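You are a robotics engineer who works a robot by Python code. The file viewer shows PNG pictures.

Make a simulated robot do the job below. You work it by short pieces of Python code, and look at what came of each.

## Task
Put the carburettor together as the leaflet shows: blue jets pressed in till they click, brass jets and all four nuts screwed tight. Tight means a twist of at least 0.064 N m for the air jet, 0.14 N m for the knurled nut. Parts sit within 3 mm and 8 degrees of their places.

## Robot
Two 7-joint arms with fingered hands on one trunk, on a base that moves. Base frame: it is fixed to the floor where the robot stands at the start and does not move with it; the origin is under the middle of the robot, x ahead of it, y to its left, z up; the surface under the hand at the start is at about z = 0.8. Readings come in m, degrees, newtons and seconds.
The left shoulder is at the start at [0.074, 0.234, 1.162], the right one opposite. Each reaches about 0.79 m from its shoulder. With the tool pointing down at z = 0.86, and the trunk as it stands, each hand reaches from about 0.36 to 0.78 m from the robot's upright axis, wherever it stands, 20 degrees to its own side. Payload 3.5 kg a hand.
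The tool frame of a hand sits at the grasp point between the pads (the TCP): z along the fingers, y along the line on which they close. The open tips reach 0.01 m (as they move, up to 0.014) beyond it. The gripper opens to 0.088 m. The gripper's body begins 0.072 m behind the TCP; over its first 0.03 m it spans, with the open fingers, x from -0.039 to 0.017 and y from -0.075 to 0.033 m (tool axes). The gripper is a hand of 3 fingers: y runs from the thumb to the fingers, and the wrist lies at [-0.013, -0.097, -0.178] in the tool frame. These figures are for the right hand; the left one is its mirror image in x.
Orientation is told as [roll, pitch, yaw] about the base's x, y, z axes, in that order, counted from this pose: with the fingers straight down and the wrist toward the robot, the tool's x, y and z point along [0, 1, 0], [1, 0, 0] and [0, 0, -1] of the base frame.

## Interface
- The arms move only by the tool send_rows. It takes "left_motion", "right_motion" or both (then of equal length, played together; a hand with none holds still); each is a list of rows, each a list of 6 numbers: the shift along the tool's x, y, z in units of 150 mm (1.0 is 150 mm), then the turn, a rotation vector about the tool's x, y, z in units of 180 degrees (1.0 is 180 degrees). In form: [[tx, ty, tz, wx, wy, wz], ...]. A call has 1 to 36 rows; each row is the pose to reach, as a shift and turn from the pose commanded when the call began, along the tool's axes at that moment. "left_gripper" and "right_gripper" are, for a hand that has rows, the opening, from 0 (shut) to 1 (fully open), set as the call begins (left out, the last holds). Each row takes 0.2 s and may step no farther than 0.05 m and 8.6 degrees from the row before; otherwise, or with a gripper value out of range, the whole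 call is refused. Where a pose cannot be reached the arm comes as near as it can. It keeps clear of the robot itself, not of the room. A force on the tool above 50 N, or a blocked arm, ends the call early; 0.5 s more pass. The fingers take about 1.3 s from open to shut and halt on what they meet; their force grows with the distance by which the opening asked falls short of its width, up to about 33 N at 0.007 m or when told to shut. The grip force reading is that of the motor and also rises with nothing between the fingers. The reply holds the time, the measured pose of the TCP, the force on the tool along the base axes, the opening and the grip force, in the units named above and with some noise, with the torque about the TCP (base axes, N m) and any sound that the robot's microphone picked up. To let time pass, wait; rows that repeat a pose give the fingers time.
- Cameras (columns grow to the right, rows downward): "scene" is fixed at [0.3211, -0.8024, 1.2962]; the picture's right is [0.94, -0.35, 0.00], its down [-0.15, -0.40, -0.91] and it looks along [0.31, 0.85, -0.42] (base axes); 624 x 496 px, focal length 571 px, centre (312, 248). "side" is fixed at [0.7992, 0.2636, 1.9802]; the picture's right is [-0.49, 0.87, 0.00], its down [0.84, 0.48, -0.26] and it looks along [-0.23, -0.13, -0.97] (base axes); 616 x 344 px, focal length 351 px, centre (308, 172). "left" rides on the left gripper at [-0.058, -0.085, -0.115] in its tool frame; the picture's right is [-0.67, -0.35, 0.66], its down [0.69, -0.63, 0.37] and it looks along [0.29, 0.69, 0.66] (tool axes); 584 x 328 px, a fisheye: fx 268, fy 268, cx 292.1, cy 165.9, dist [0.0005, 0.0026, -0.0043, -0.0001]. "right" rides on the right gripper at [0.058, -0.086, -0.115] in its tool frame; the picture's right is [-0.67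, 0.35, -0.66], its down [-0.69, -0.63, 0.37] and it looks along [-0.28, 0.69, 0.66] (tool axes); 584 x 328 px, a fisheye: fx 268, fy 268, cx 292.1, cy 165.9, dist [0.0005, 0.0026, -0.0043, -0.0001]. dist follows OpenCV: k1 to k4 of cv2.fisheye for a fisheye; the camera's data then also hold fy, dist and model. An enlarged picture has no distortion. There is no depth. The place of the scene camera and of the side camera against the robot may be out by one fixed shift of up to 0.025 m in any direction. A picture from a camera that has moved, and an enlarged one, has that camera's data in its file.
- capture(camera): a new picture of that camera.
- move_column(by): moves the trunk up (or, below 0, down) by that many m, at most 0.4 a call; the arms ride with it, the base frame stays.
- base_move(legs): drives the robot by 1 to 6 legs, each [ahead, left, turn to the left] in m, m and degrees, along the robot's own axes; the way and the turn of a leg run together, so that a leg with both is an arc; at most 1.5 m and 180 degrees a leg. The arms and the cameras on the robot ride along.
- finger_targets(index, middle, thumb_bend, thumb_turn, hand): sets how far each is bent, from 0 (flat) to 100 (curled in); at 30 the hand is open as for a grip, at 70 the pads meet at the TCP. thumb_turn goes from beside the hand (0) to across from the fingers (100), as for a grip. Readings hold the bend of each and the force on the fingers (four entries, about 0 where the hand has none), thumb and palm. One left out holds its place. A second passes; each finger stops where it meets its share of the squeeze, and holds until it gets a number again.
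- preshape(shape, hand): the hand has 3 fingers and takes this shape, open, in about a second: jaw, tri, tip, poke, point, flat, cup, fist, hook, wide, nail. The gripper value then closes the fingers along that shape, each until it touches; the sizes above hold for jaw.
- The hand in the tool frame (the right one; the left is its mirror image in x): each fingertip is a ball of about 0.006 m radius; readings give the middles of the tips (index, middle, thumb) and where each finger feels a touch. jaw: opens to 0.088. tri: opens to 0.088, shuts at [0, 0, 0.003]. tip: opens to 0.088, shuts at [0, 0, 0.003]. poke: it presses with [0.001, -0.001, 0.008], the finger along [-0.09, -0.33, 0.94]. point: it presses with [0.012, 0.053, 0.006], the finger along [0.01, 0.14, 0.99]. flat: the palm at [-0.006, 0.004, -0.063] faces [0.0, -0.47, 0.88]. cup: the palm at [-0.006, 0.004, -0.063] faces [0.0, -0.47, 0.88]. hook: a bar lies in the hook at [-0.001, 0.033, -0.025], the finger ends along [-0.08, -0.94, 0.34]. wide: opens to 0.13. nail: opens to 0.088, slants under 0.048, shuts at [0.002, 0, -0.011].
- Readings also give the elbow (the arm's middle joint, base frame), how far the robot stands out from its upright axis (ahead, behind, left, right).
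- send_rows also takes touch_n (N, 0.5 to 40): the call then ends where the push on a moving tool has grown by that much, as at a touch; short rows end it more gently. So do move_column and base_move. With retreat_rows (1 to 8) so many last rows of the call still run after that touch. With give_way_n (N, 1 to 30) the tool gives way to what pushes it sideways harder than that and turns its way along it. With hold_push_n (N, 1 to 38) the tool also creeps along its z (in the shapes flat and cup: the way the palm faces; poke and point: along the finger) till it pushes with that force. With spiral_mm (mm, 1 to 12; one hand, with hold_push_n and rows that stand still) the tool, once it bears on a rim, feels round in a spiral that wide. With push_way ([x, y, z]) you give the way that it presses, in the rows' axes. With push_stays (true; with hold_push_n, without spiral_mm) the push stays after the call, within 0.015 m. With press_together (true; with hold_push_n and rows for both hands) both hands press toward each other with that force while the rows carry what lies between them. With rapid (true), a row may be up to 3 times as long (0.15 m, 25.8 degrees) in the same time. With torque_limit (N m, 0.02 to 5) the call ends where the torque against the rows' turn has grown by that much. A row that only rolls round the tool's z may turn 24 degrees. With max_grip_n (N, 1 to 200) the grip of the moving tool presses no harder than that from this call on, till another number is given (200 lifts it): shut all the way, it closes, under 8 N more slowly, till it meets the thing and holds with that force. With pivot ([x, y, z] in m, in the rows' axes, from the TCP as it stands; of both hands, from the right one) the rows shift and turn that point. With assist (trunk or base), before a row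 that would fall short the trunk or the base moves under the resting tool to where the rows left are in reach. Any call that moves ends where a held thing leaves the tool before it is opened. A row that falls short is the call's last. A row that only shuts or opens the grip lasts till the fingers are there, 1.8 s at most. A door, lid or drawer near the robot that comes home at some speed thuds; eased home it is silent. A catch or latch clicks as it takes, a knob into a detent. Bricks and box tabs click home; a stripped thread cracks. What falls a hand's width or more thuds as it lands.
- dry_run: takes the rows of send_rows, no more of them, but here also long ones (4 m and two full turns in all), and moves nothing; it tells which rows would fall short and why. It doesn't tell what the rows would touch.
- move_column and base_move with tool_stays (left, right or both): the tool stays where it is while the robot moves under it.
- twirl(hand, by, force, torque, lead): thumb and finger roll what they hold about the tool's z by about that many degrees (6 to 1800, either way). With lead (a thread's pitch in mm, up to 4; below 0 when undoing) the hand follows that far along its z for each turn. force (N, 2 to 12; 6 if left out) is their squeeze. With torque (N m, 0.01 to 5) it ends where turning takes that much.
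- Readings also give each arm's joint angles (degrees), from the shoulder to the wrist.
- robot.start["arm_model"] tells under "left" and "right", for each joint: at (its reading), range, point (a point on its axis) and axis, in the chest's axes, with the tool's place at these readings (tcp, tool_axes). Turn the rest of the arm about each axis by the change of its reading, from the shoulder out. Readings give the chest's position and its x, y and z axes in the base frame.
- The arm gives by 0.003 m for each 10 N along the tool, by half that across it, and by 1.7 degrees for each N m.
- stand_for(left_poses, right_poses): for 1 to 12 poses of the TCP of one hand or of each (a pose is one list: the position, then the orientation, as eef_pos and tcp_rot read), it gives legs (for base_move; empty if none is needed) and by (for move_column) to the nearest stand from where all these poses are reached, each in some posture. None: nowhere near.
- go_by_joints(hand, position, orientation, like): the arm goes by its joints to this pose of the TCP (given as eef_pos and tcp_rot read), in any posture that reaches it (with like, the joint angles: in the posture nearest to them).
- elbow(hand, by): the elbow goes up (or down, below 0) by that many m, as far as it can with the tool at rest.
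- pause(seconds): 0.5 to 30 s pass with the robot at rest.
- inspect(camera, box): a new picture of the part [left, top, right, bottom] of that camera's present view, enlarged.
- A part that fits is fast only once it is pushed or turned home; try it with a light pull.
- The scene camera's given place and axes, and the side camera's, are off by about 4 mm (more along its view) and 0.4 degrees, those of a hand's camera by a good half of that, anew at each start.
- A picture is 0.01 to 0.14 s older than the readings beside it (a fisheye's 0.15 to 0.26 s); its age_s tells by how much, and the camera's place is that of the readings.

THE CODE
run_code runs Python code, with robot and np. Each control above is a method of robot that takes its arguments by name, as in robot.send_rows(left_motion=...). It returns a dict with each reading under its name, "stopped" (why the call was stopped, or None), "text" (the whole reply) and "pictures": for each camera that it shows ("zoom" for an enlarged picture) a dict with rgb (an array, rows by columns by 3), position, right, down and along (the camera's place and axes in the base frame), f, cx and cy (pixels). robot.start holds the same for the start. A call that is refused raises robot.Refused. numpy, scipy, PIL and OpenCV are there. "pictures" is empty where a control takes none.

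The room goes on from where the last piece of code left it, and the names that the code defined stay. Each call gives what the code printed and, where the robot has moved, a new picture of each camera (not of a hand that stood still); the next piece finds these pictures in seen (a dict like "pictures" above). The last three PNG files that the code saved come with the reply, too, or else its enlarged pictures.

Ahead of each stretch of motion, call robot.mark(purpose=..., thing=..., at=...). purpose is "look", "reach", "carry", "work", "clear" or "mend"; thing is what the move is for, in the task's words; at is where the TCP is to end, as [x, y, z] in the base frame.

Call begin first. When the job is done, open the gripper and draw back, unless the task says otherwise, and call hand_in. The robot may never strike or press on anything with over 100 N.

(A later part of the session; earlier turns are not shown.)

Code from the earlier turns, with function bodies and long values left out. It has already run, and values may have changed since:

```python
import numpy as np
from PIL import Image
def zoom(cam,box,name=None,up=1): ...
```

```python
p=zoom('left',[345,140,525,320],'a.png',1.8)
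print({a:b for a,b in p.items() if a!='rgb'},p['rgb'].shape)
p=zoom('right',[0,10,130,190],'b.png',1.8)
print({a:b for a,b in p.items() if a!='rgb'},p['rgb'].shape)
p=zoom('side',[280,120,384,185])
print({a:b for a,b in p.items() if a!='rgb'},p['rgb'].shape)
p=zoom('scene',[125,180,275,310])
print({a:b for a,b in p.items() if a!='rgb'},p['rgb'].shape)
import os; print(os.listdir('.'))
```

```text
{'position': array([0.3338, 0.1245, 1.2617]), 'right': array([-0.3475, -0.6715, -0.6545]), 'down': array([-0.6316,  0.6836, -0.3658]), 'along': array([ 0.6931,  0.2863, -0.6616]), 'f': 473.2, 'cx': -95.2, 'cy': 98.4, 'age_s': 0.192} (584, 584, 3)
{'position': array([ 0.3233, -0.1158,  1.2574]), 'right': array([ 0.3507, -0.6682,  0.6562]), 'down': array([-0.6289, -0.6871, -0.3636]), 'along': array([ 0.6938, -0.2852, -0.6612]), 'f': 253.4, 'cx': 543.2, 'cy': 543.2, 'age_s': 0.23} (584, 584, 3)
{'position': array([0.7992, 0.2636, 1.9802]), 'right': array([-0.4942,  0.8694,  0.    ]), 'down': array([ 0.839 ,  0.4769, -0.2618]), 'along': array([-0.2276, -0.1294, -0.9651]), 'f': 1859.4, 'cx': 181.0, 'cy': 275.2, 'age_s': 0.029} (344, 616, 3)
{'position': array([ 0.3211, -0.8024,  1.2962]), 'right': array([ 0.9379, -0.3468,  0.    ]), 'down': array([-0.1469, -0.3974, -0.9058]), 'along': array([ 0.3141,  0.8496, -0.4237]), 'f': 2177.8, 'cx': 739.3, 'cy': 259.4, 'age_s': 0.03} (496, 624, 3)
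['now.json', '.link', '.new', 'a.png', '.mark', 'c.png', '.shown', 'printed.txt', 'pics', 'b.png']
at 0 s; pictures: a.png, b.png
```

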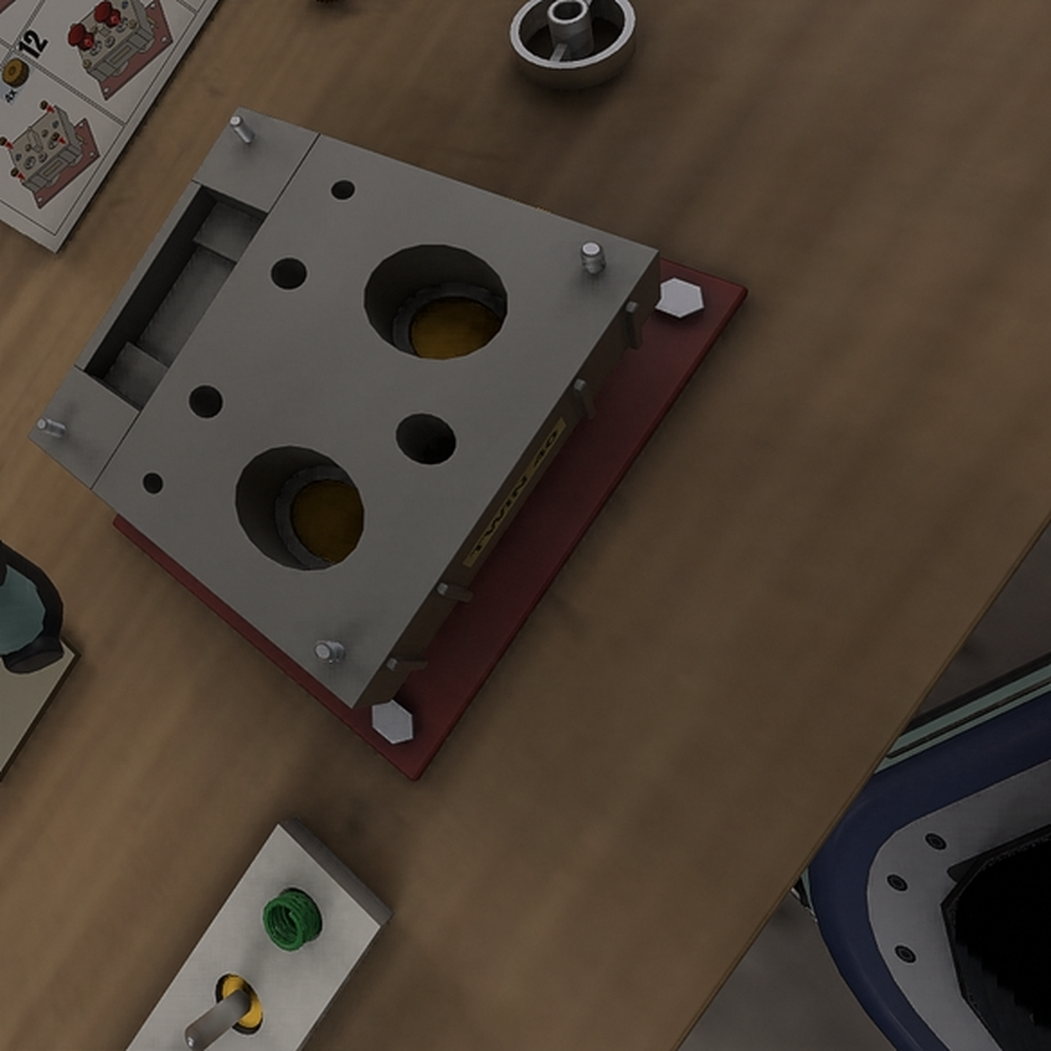

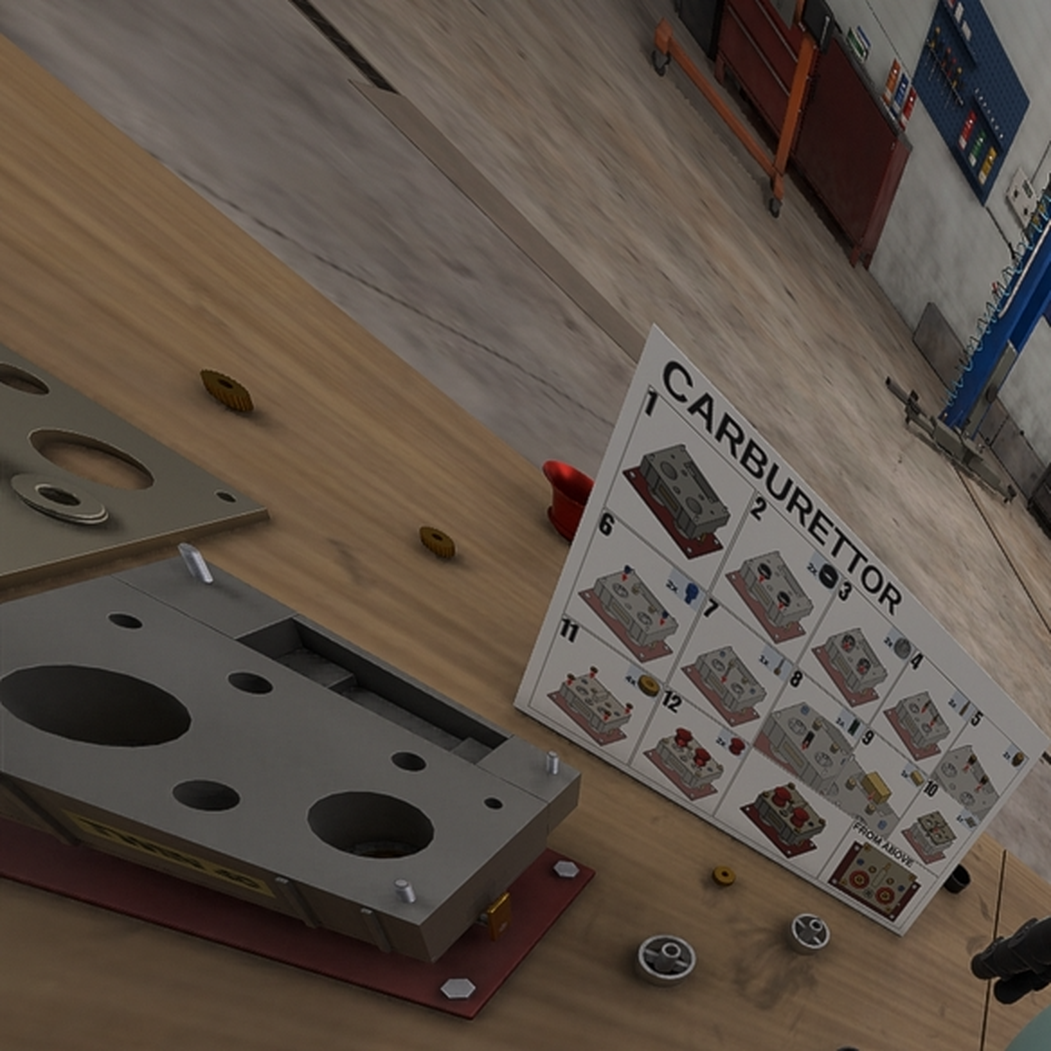

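```python
import cv2, copy, pickle
from scipy.spatial.transform import Rotation as Rot
from scipy.optimize import least_squares
np.set_printoptions(precision=4,suppress=True,linewidth=170)
def Rcam(p): 
    M=np.array([p['right'],p['down'],p['along']],float).T
    U,_,Vt=np.linalg.svd(M); return U@Vt
CORR={c:np.zeros(6) for c in ['scene','side','left','right']}   # rot (cam frame), trans (cam frame)
def campose(p,corr=None):
    c=(corr or CORR)[p['cam']]
    R=Rcam(p); return R@Rot.from_rotvec(c[:3]).as_matrix(), np.array(p['position'])+R@c[3:]
def proj(p,X,corr=None):
    R,t=campose(p,corr); x=(np.atleast_2d(X)-t)@R
    if p.get('model')=='fisheye':
        r=np.hypot(x[:,0],x[:,1]); th=np.arctan2(r,x[:,2]); k=p['dist']
        td=th*(1+k[0]*th**2+k[1]*th**4+k[2]*th**6+k[3]*th**8)
        s=td/np.maximum(r,1e-9)
        o=np.c_[p['f']*x[:,0]*s+p['cx'],p['f']*x[:,1]*s+p['cy']]
    else:
        o=np.c_[p['f']*x[:,0]/x[:,2]+p['cx'],p['f']*x[:,1]/x[:,2]+p['cy']]
    return o if np.ndim(X)>1 else o[0]
def ray(p,u,v):
    R,t=campose(p); a=(u-p['cx'])/p['f']; b=(v-p['cy'])/p['f']
    if p.get('model')=='fisheye':
        td=np.hypot(a,b); k=p['dist']; th=td
        for _ in range(10): th=td/(1+k[0]*th**2+k[1]*th**4+k[2]*th**6+k[3]*th**8)
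        d=np.array([a/td*np.sin(th),b/td*np.sin(th),np.cos(th)])
    else: d=np.array([a,b,1.])
    d=R@d; return t,d/np.linalg.norm(d)
def onz(p,u,v,z):
    t,d=ray(p,u,v); return t+d*(z-t[2])/d[2]
def tri(obs):
    A=np.zeros((3,3));b=np.zeros(3)
    for p,u,v in obs:
        t,d=ray(p,u,v); M=np.eye(3)-np.outer(d,d); A+=M;b+=M@t
    X=np.linalg.solve(A,b)
    return X,[round(1000*np.linalg.norm(np.cross(X-ray(p,u,v)[0],ray(p,u,v)[1])),2) for p,u,v in obs]
def zoom(cam,box,name=None,up=1,gain=1):
    r=robot.inspect(camera=cam,box=[int(round(b)) for b in box])
    p=dict(r['pictures']['zoom']); p['cam']=cam
    im=Image.fromarray(p['rgb'])
    if up!=1:
        W,H=int(im.width*up),int(im.height*up)
        sx,sy=W/im.width,H/im.height
        im=im.resize((W,H),Image.LANCZOS)
        p['f']*=up;p['cx']*=sx;p['cy']*=sy; p['rgb']=np.array(im)
    if name:
        if gain!=1: im=Image.fromarray((255*(np.array(im)/255.)**(1/gain)).astype(np.uint8))
        im.save(name)
    return p
sc1=zoom('scene',[125,180,275,310],up=1.6)
si1=zoom('side',[280,120,384,185],up=1.8)
le1=zoom('left',[345,140,525,320],up=1.8)
ri1=zoom('right',[0,10,130,190],up=1.8)
OB={
'cNL':[(sc1,124,220),(si1,858,154),(le1,353,708)],
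'cNR':[(sc1,408,419),(si1,342,63),(le1,657,250),(ri1,420,927)],
'cFR':[(sc1,876,283),(si1,260,474),(le1,240,106),(ri1,581,773)],
'cFL':[(si1,793,570),(le1,27,436)],
'pump':[(sc1,332.5,293.5),(si1,588,172),(le1,426,439),(ri1,206,795)],
'blueL':[(sc1,428,170.5),(si1,762.5,397.5),(le1,153,483),(ri1,125,621)],
'airL':[(sc1,492,207),(si1,644.5,376),(le1,205.5,401),(ri1,250,682.5)],
'airR':[(sc1,596,268.5),(si1,462.5,343),(le1,289,273),(ri1,408,761.5)],
'blueR':[(sc1,669,311.5),(si1,346,321.5),(le1,343,189),(ri1,493.5,803)],
'boreR':[(sc1,475,324.5),(si1,447,206),(le1,436,302),(ri1,370,824)],
'boreL':[(sc1,327.5,230.5),(si1,708,253),(le1,300,508)],
}
for k,o in OB.items():
    print(k,tri(o), 'hands',tri([x for x in o if x[0]['cam'] in('left','right')]) if sum(x[0]['cam'] in('left','right') for x in o)==2 else '', 'fixed',tri([x for x in o if x[0]['cam'] in('scene','side')]) if sum(x[0]['cam'] in('scene','side') for x in o)==2 else '')
```

```text
cNL (array([0.3566, 0.2123, 0.9089]), [np.float64(3.39), np.float64(7.38), np.float64(6.05)]) hands  fixed (array([0.3563, 0.2176, 0.9086]), [np.float64(4.19), np.float64(4.19)])
cNR (array([0.4119, 0.0424, 0.9053]), [np.float64(6.4), np.float64(6.57), np.float64(2.6), np.float64(8.68)]) hands (array([0.4129, 0.0396, 0.8943]), [np.float64(4.01), np.float64(4.01)]) fixed (array([0.4139, 0.0479, 0.9079]), [np.float64(4.21), np.float64(4.21)])
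cFR (array([0.5521, 0.0908, 0.9031]), [np.float64(7.24), np.float64(6.25), np.float64(2.25), np.float64(6.85)]) hands (array([0.5525, 0.0882, 0.8978]), [np.float64(2.87), np.float64(2.87)]) fixed (array([0.5547, 0.0958, 0.9067]), [np.float64(4.35), np.float64(4.35)])
cFL (array([0.494 , 0.261 , 0.9036]), [np.float64(6.22), np.float64(6.22)]) hands  fixed 
pump (array([0.4052, 0.1345, 0.905 ]), [np.float64(6.39), np.float64(7.17), np.float64(3.55), np.float64(7.71)]) hands (array([0.4051, 0.1321, 0.8983]), [np.float64(3.84), np.float64(3.84)]) fixed (array([0.4072, 0.1404, 0.9078]), [np.float64(4.15), np.float64(4.15)])
blueL (array([0.4465, 0.2235, 0.9035]), [np.float64(7.06), np.float64(7.3), np.float64(4.59), np.float64(7.53)]) hands (array([0.4457, 0.2202, 0.8996]), [np.float64(3.91), np.float64(3.91)]) fixed (array([0.4487, 0.2293, 0.9076]), [np.float64(4.05), np.float64(4.05)])
airL (array([0.4594, 0.1857, 0.904 ]), [np.float64(6.95), np.float64(7.06), np.float64(3.99), np.float64(7.42)]) hands (array([0.4588, 0.1827, 0.8997]), [np.float64(3.77), np.float64(3.77)]) fixed (array([0.4617, 0.1914, 0.9077]), [np.float64(4.15), np.float64(4.15)])
airR (array([0.479 , 0.1273, 0.9043]), [np.float64(6.77), np.float64(6.51), np.float64(3.03), np.float64(7.4)]) hands (array([0.479 , 0.1247, 0.899 ]), [np.float64(3.6), np.float64(3.6)]) fixed (array([0.4814, 0.1327, 0.9076]), [np.float64(4.02), np.float64(4.02)])
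blueR (array([0.492 , 0.0897, 0.9045]), [np.float64(6.54), np.float64(6.29), np.float64(2.35), np.float64(7.02)]) hands (array([0.4925, 0.0872, 0.8985]), [np.float64(3.22), np.float64(3.22)]) fixed (array([0.4942, 0.0948, 0.9074]), [np.float64(4.16), np.float64(4.16)])
boreR (array([0.4388, 0.0991, 0.9048]), [np.float64(6.84), np.float64(6.3), np.float64(2.83), np.float64(7.34)]) hands (array([0.438 , 0.0964, 0.8998]), [np.float64(3.58), np.float64(3.58)]) fixed (array([0.4415, 0.1045, 0.9076]), [np.float64(4.1), np.float64(4.1)])
boreL (array([0.412 , 0.1848, 0.908 ]), [np.float64(3.84), np.float64(6.64), np.float64(5.53)]) hands  fixed (array([0.4126, 0.1896, 0.9077]), [np.float64(4.02), np.float64(4.02)])
at 0 s; pictures: 023_zoom.png, 024_zoom.png, 025_zoom.png
```

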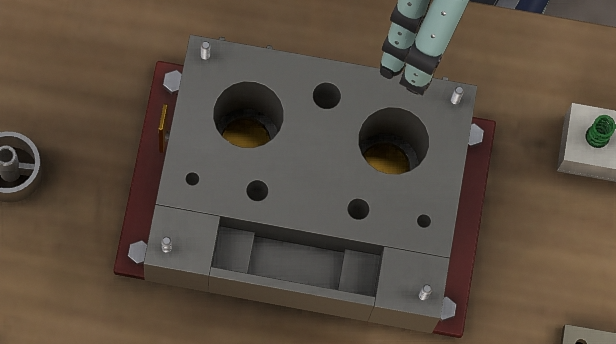

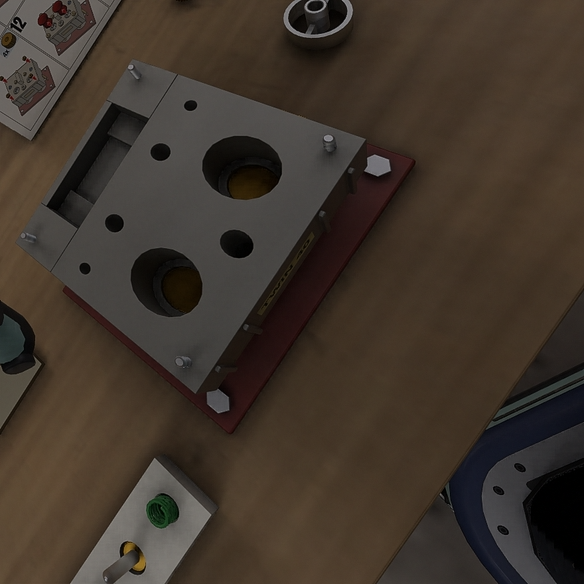

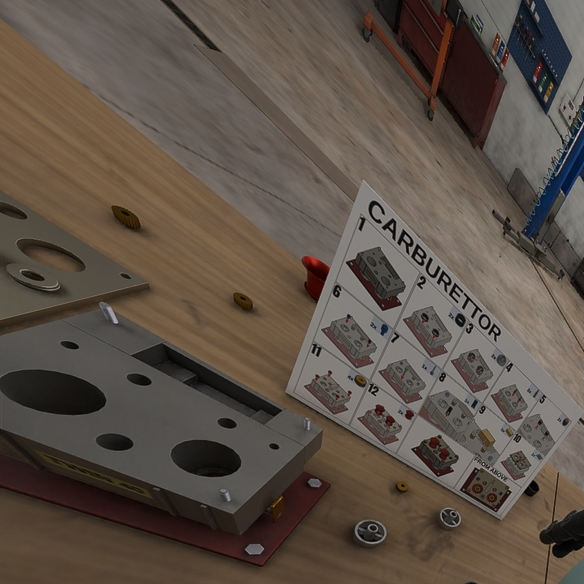

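```python
from PIL import ImageDraw
def rot2R(rpy):
    R0=np.array([[0,1,0],[1,0,0],[0,0,-1.]]).T
    return Rot.from_euler('xyz',rpy,degrees=True).as_matrix()@R0
def R2rot(R):
    R0=np.array([[0,1,0],[1,0,0],[0,0,-1.]]).T
    return Rot.from_matrix(R@R0.T).as_euler('xyz',degrees=True)
S=robot.start
def tips(h,s=None):
    s=s or S
    return np.array(s[h+'_eef_pos'])+np.array(s[h+'_fingertips'])@rot2R(s[h+'_tcp_rot']).T
def show(p,name,pts=None,gain=1.3,r=4,lines=None):
    im=Image.fromarray((255*(p['rgb']/255.)**(1/gain)).astype(np.uint8)); d=ImageDraw.Draw(im)
    if pts is not None:
        for X in np.atleast_2d(pts):
            u,v=proj(p,X); d.line([u-r,v,u+r,v],fill=(255,0,255)); d.line([u,v-r,u,v+r],fill=(255,0,255))
    for L in lines or []:
        d.line([tuple(x) for x in proj(p,np.array(L))],fill=(0,255,0))
    im.save(name)
print(S['right_eef_pos'],S['right_tcp_rot'],S['right_fingertips'])
a=zoom('scene',[120,60,260,150],up=1.6); show(a,'a.png',np.r_[tips('right'),tips('left')])
b=zoom('side',[180,20,284,78],up=1.6); show(b,'b.png',np.r_[tips('right'),tips('left')])
c=zoom('right',[200,100,400,320],up=1.6); show(c,'c.png',np.r_[tips('right'),tips('left')])
```

```text
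[0.4097, -0.1719, 1.1444] [0.0, 0.1, 0.0] [[0.0059, 0.0496, 0.0019], [-0.0088, 0.05, 0.0029], [-0.0003, -0.0493, 0.0019]]
at 0 s; pictures: a.png, b.png, c.png
```

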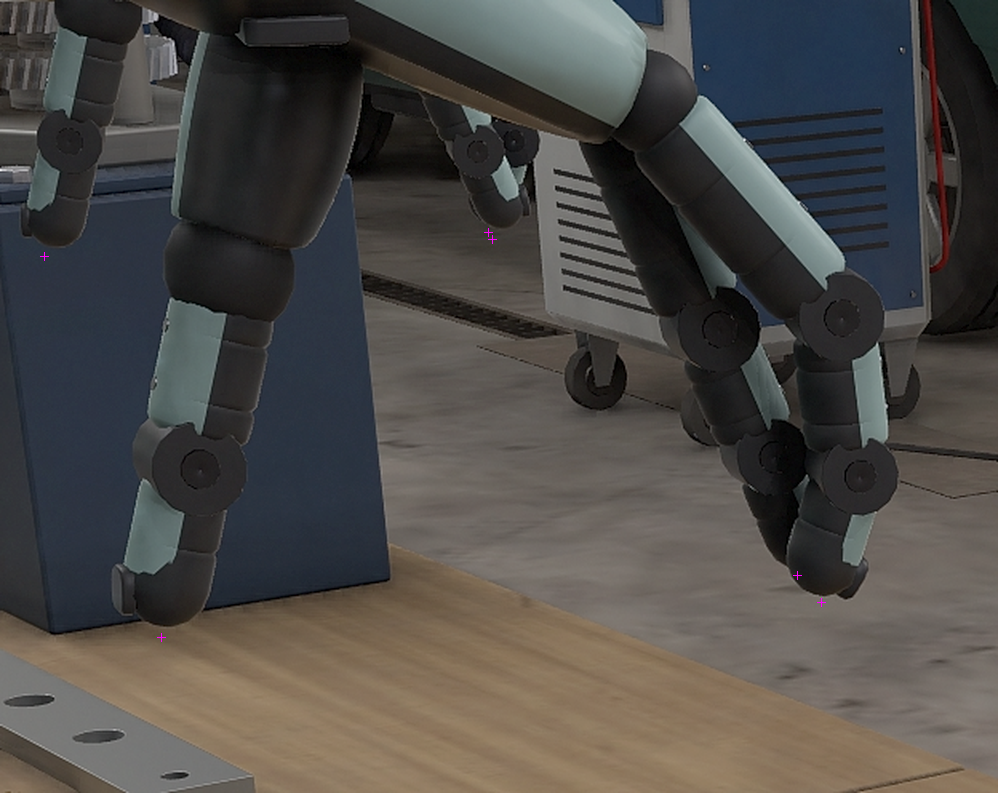

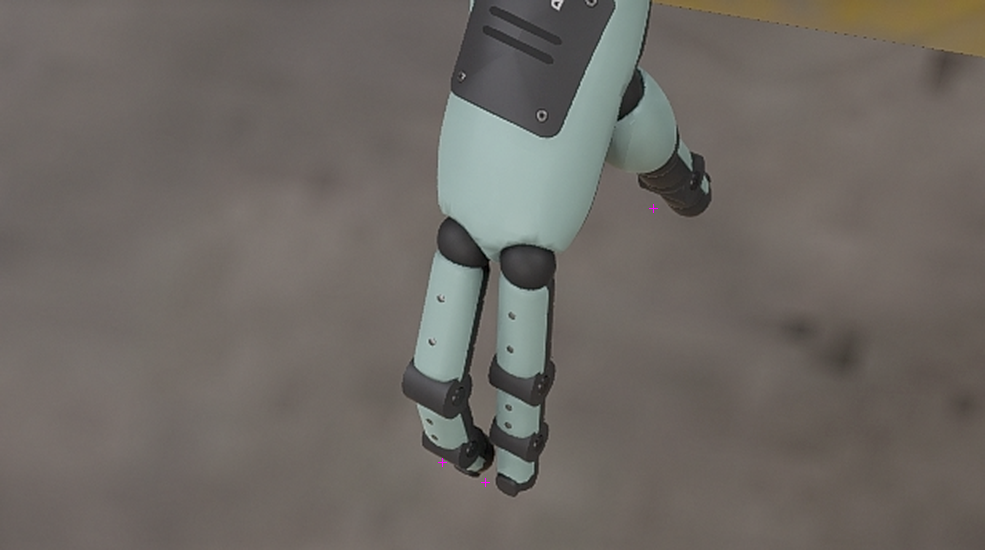

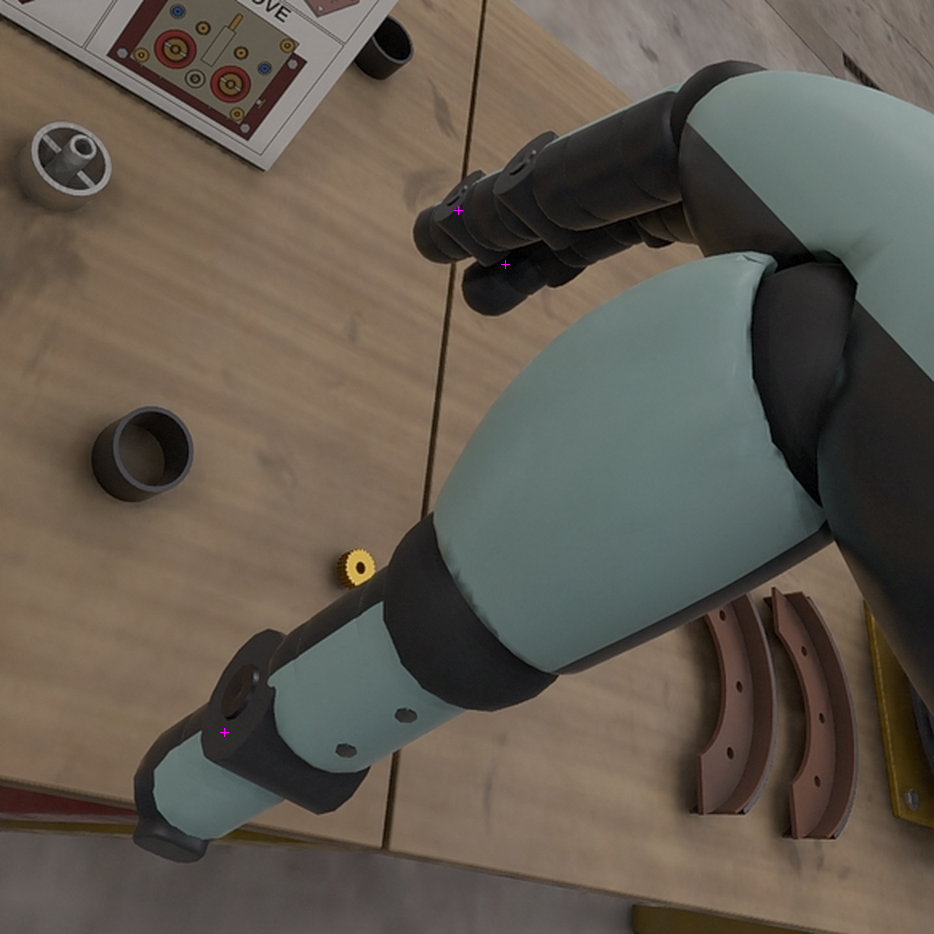

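```python
def raw(cam,s=None,up=1):
    p=dict((s or S)['pictures'][cam]); p['cam']=cam
    if up!=1:
        im=Image.fromarray(p['rgb']); im=im.resize((im.width*up,im.height*up),Image.LANCZOS)
        p['rgb']=np.array(im); p['f']*=up;p['cx']*=up;p['cy']*=up
    return p
pr=raw('right',up=2); show(pr,'a.png',tips('right'))
pl=raw('left',up=2); show(pl,'b.png',tips('left'))
print({a:b for a,b in c.items() if a!='rgb'})
print(proj(pr,tips('right'))/2, proj(c,tips('right')))
d=zoom('left',[200,100,400,320],up=1.6); show(d,'c.png',np.r_[tips('left')])
```

```text
{'position': array([ 0.3233, -0.1158,  1.2574]), 'right': array([ 0.3507, -0.6682,  0.6562]), 'down': array([-0.6289, -0.6871, -0.3636]), 'along': array([ 0.6938, -0.2852, -0.6612]), 'f': 974.7200000000001, 'cx': 428.2965753424658, 'cy': 259.0890410958904, 'age_s': 0.23, 'cam': 'right'}
[[300.4801 152.5216]
 [313.3546 167.2852]
 [240.4926 285.6261]] [[458.8105 210.3753]
 [505.7628 264.1377]
 [224.2926 732.3665]]
at 0 s; pictures: a.png, b.png, c.png
```

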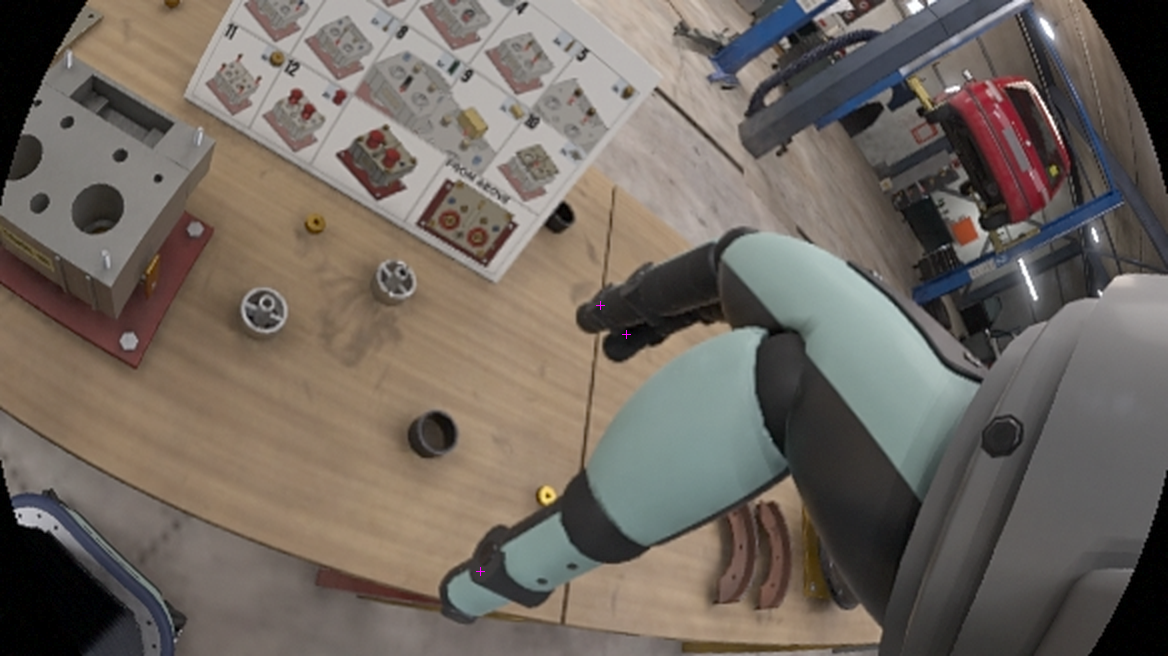

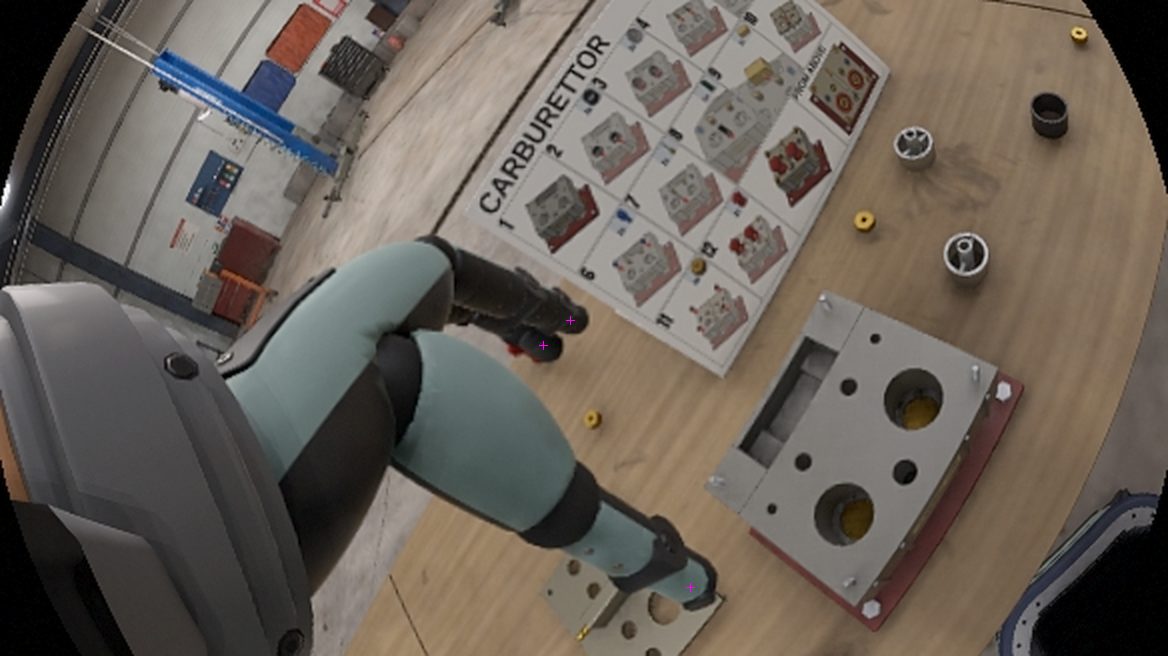

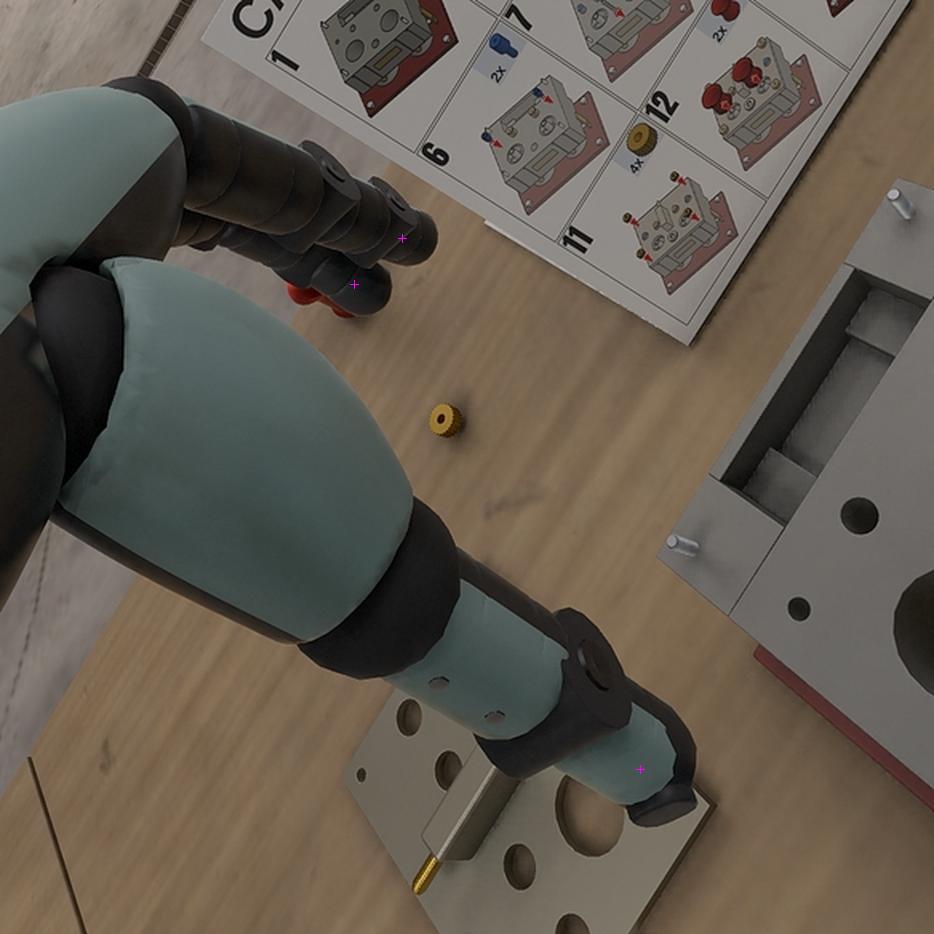

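```python
for i in range(4):
    r=robot.capture(camera='right')
    print(r.keys())
    print(r['text'])
    print({a:b for a,b in r['pictures']['right'].items() if a!='rgb'})
print(open('now.json').read()[:1500])
```

```text
dict_keys(['stopped', 'text', 'taken', 'pictures'])
taken
{'position': array([ 0.3233, -0.1158,  1.2574]), 'right': array([ 0.3507, -0.6682,  0.6562]), 'down': array([-0.6289, -0.6871, -0.3636]), 'along': array([ 0.6938, -0.2852, -0.6612]), 'f': 268.0, 'cx': 292.1, 'cy': 165.9, 'fy': 268.0, 'dist': array([ 0.0005,  0.0026, -0.0043, -0.0001]), 'model': 'fisheye', 'age_s': 0.23}
dict_keys(['stopped', 'text', 'taken', 'pictures'])
taken
{'position': array([ 0.3233, -0.1158,  1.2574]), 'right': array([ 0.3507, -0.6682,  0.6562]), 'down': array([-0.6289, -0.6871, -0.3636]), 'along': array([ 0.6938, -0.2852, -0.6612]), 'f': 268.0, 'cx': 292.1, 'cy': 165.9, 'fy': 268.0, 'dist': array([ 0.0005,  0.0026, -0.0043, -0.0001]), 'model': 'fisheye', 'age_s': 0.23}
dict_keys(['stopped', 'text', 'taken', 'pictures'])
taken
{'position': array([ 0.3233, -0.1158,  1.2574]), 'right': array([ 0.3507, -0.6682,  0.6562]), 'down': array([-0.6289, -0.6871, -0.3636]), 'along': array([ 0.6938, -0.2852, -0.6612]), 'f': 268.0, 'cx': 292.1, 'cy': 165.9, 'fy': 268.0, 'dist': array([ 0.0005,  0.0026, -0.0043, -0.0001]), 'model': 'fisheye', 'age_s': 0.23}
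dict_keys(['stopped', 'text', 'taken', 'pictures'])
taken
{'position': array([ 0.3233, -0.1158,  1.2574]), 'right': array([ 0.3507, -0.6682,  0.6562]), 'down': array([-0.6289, -0.6871, -0.3636]), 'along': array([ 0.6938, -0.2852, -0.6612]), 'f': 268.0, 'cx': 292.1, 'cy': 165.9, 'fy': 268.0, 'dist': array([ 0.0005,  0.0026, -0.0043, -0.0001]), 'model': 'fisheye', 'age_s': 0.23}
{"scene": "pics/001_scene", "right": "pics/001_right", "left": "pics/001_left", "side": "pics/001_side"}
at 0 s; pictures: none, as the robot has not moved
```

```python
ri2=zoom('right',[100,85,240,235],up=1.7); show(ri2,'a.png')
le2=zoom('left',[410,5,560,150],up=1.7); show(le2,'b.png')
sc3=zoom('scene',[370,240,560,455],up=1.8); show(sc3,'c.png')
```

```text
at 0 s; pictures: a.png, b.png, c.png
```

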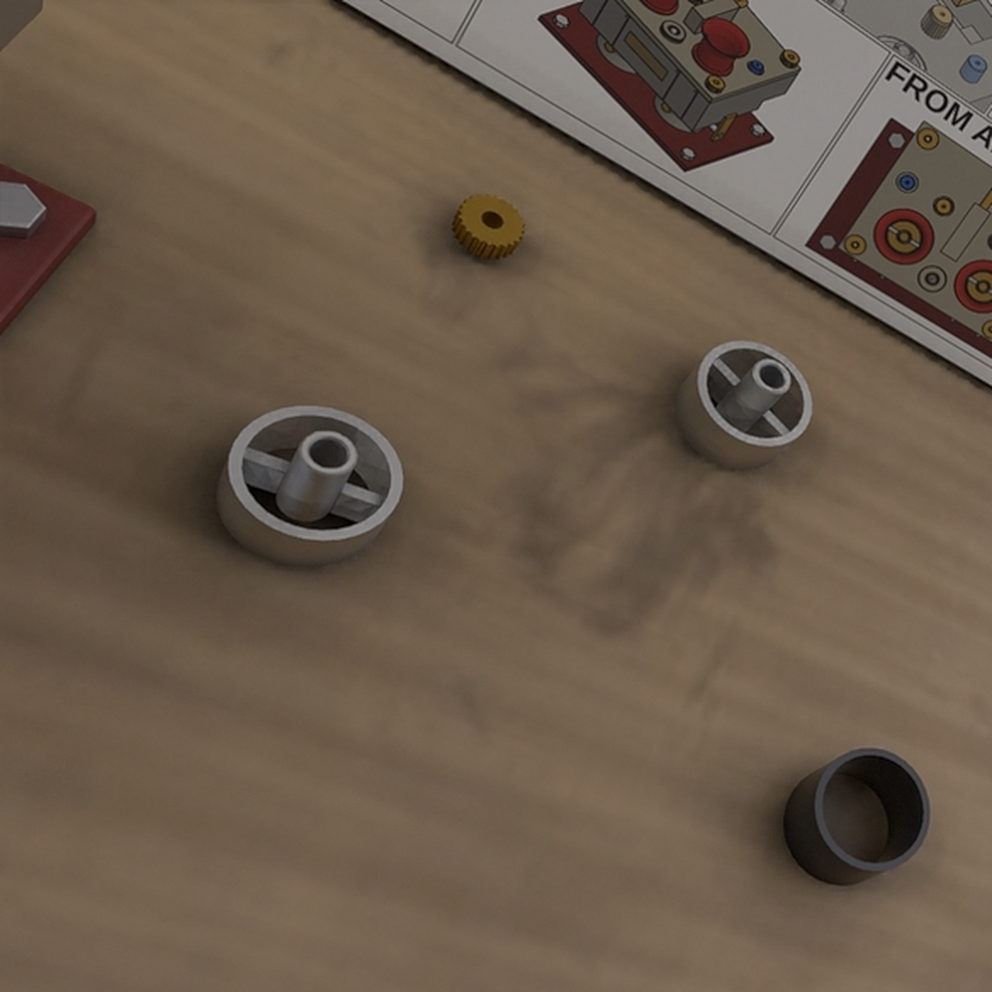

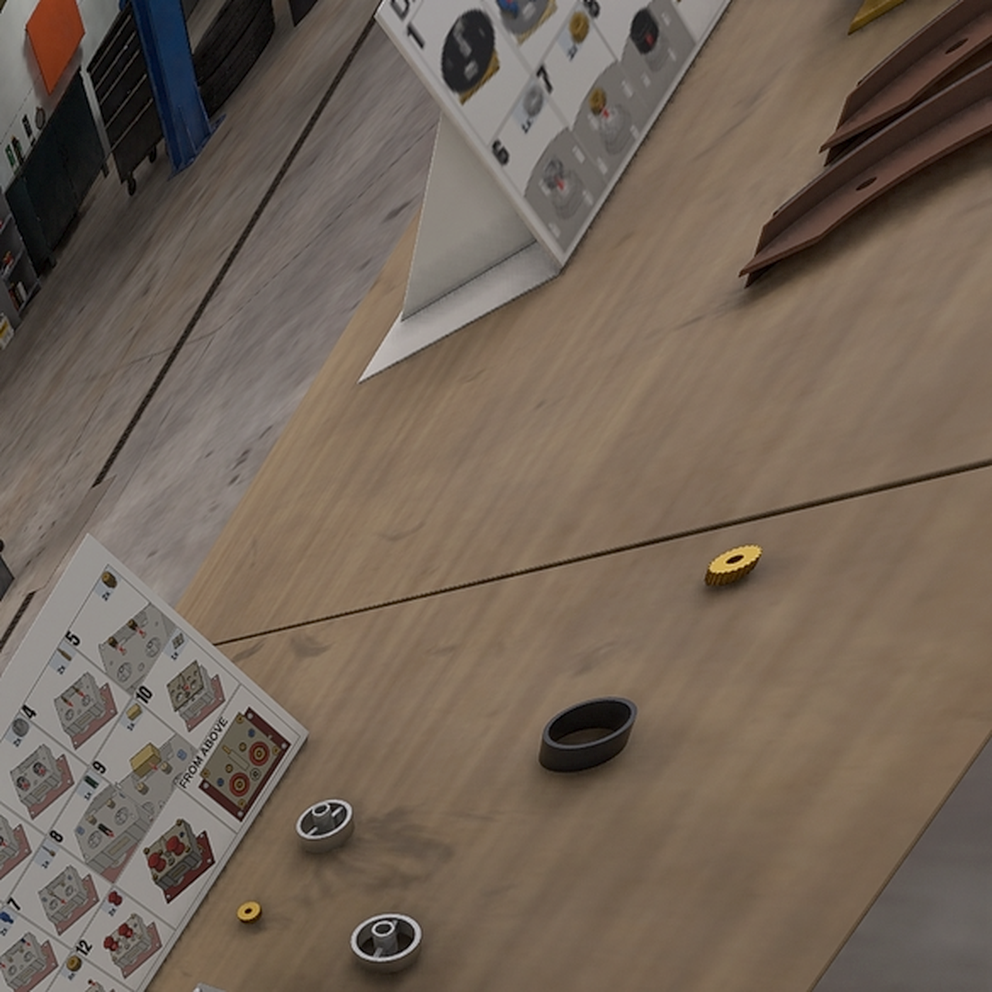

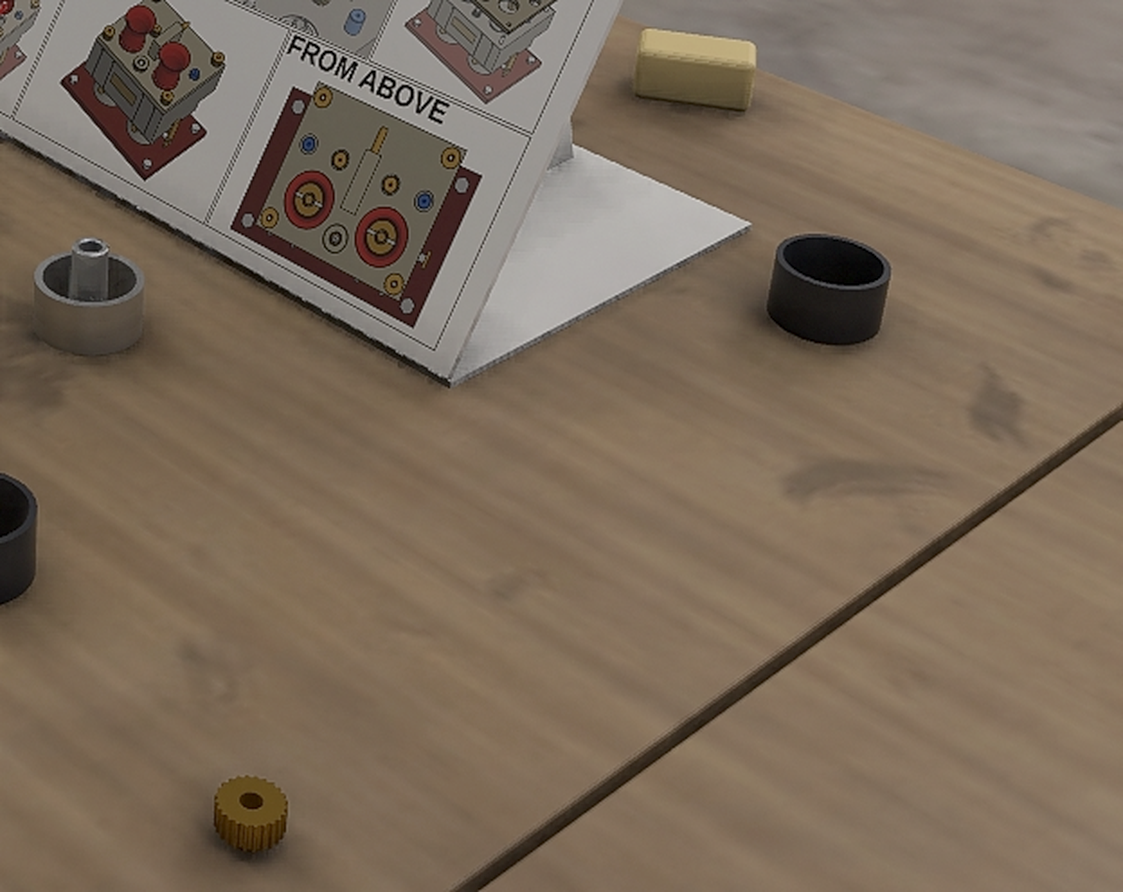

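```python
sc2=zoom('scene',[240,270,380,395],up=1.6)
si2=zoom('side',[175,110,299,195],up=1.8)
si3=zoom('side',[335,175,460,275],up=1.8)
si4=zoom('side',[150,200,290,305],up=1.8)
si5=zoom('side',[375,125,487,185],up=1.8)
si6=zoom('side',[245,255,365,325],up=1.8)
sc4=zoom('scene',[45,170,149,260],up=1.6)
sc0=zoom('scene',[270,95,530,340])
scT,siT,riT,leT=a if isinstance(a,dict) else None,b,c,d
scT=zoom('scene',[120,60,260,150],up=1.6); siT=zoom('side',[180,20,284,78],up=1.6)
OB['airL'].append((leT,859.5,516)); OB['blueL'].append((leT,799,608))
OB.update({
'venAt':[(sc2,208,148),(si2,830,288),(ri2,327.5,452),(le2,384,928.5),(le1,569,11)],
'venBt':[(sc2,761.5,187),(si2,570,442),(ri2,771,376),(le2,323,810),(riT,82,147)],
'nut1':[(sc2,566.5,98),(si2,774,532),(ri2,491.5,219.5),(le2,248.5,910.5)],
'nut2':[(sc3,251,800.5),(si2,198,87),(riT,360,567),(le2,736,558.5)],
'ch1':[(sc2,582.5,585),(si2,464,158),(ri2,872,809.5),(le2,590,722),(riT,153,448)],
'nut3':[(si3,287.5,490.5),(leT,441,419),(ri1,436,537)],
'nut4':[(si3,528,551),(sc1,867,86),(ri1,224,384)],
'lfTL':[(sc0,184,21),(ri1,654,323),(leT,200,39)],
'lfTR':[(sc0,559,109),(si4,191,130),(le2,88,532)],
'lfBR':[(sc3,448,377),(riT,265,170),(le2,309,733),(si2,307,565)],
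'lfBL':[(sc0,65,299),(leT,691,344),(ri1,514,705),(le1,57,250)],
'rkNR':[(sc4,646,667),(si5,68,156),(le1,280,824)][:2],
'lidH1':[(si3,431.5,345),(sc1,751,196),(ri1,226,496)],
'lidH2':[(si3,667.5,388),(sc1,579,106.5)],
'lidH3':[(si3,696.5,103.5),(leT,0,0)][:1],
})
OB['lidH2'].append((leT,361,775))
del OB['lidH3']
TO=[(scT,tips('right')[2],171,590,6),(scT,tips('right')[1],821,563,6),(scT,tips('left')[2],57,222,6),(scT,tips('left')[1],497,203,6),
    (riT,tips('right')[0],443,234,5),(riT,tips('right')[1],492,286,5),(riT,tips('right')[2],183,788,10),
    (leT,tips('left')[0],409,238,5),(leT,tips('left')[1],361,288,5),(leT,tips('left')[2],649,765,10),
    (siT,tips('right')[2],688,195,6),(siT,tips('right')[0],518,477,6)]
TOP=['cNL','cNR','cFR','cFL','pump','blueL','airL','airR','blueR','boreR','boreL']
cams=['scene','side','left','right']
def ba(OB,TO,verbose=True):
    names=list(OB); X0=np.array([tri(OB[n])[0] for n in names])
    def unpack(x): return {c:x[6*i:6*i+6] for i,c in enumerate(cams)}, x[24:27], x[27], x[28:].reshape(-1,3)
    def res(x,det=False):
        C,sh,zt,X=unpack(x); out=[];D=[]
        for n,P in zip(names,X):
            for p,u,v in OB[n]:
                e=proj(p,P,C)-[u,v]; out+=list(e/1.0); D.append((n,p['cam'],e))
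            if n in TOP: out.append((P[2]-zt)/0.0002)
        for p,P,u,v,s in TO:
            e=proj(p,P,C)-[u,v]; out+=list(e/s); D.append(('tip',p['cam'],e))
        for c_,p in (('scene',sc1),('side',si1)):
            out+=list(C[c_][:3]/np.radians(0.4)); out+=list((Rcam(p)@C[c_][3:]-sh)/0.004)
        for c_ in ('left','right'):
            out+=list(C[c_][:3]/np.radians(0.3)); out+=list(C[c_][3:]/0.003)
        out+=list(sh/0.012)
        return D if det else np.array(out)
    x0=np.r_[np.concatenate([CORR[c] for c in cams]),np.zeros(3),0.9,X0.ravel()]
    s=least_squares(res,x0,loss='soft_l1',f_scale=2,x_scale=0.001)
    C,sh,zt,X=unpack(s.x)
    if verbose:
        for c_ in cams: print(c_,np.degrees(C[c_][:3]),C[c_][3:]*1000)
        print('shift',sh,'ztop',zt)
        for n,cm,e in res(s.x,True):
            if np.linalg.norm(e)>2: print('  ',n,cm,e.round(1))
    return C,dict(zip(names,X))
C,PT=ba(OB,TO)
CORR.update(C)
for n,X in PT.items(): print(n,X)
```

```text
scene [-0.0555 -0.0921 -0.2579] [ 1.4347  6.4196 -2.8342]
side [-0.2622 -0.1284 -0.0829] [-8.9527 -4.3059  8.0402]
left [ 0.1826  0.0069 -0.2821] [-1.506   0.1996 -3.4296]
right [-0.0724  0.0856  0.1688] [ 3.204  -4.5989  3.2761]
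shift [-0.0007 -0.0077 -0.0053] ztop 0.9014882161955086
   cNR right [-0.9 -2.6]
   boreR right [2.7 1. ]
   lfTR scene [-2.4  0.2]
   tip scene [-2.4 -0. ]
   tip scene [ 4.7 -3.6]
   tip scene [-3.  -0.4]
   tip scene [-0.  -2.2]
   tip right [-2.4 -1.1]
   tip right [-3.   0.8]
   tip right [ 8.3 -3.6]
   tip left [2.1 2.4]
   tip left [ 1.9 -2.6]
   tip left [-4.9 -6.6]
   tip side [ 1.6 -4.6]
cNL [0.357  0.2072 0.9016]
cNR [0.4154 0.0384 0.9015]
cFR [0.5557 0.0866 0.9014]
cFL [0.4973 0.2558 0.9016]
pump [0.4082 0.1306 0.9015]
blueL [0.4495 0.2193 0.9014]
airL [0.4625 0.1818 0.9015]
airR [0.4824 0.1233 0.9015]
blueR [0.4954 0.0856 0.9015]
boreR [0.4421 0.095  0.9015]
boreL [0.4131 0.1795 0.9014]
venAt [ 0.5234 -0.036   0.8388]
venBt [ 0.6466 -0.1011  0.839 ]
nut1 [ 0.633  -0.0025  0.8154]
nut2 [ 0.5825 -0.3616  0.8163]
ch1 [ 0.5517 -0.2243  0.8285]
nut3 [0.6944 0.3632 0.814 ]
nut4 [0.6598 0.4847 0.8137]
lfTL [0.7647 0.2607 1.0651]
lfTR [ 0.8961 -0.1372  1.0666]
lfBR [ 0.7539 -0.1847  0.8085]
lfBL [0.6206 0.2099 0.8074]
rkNR [0.306  0.2637 0.8257]
lidH1 [0.5898 0.3945 0.8091]
lidH2 [0.5479 0.5128 0.8091]
at 0 s; pictures: 044_zoom.png, 045_zoom.png, 046_zoom.png
```

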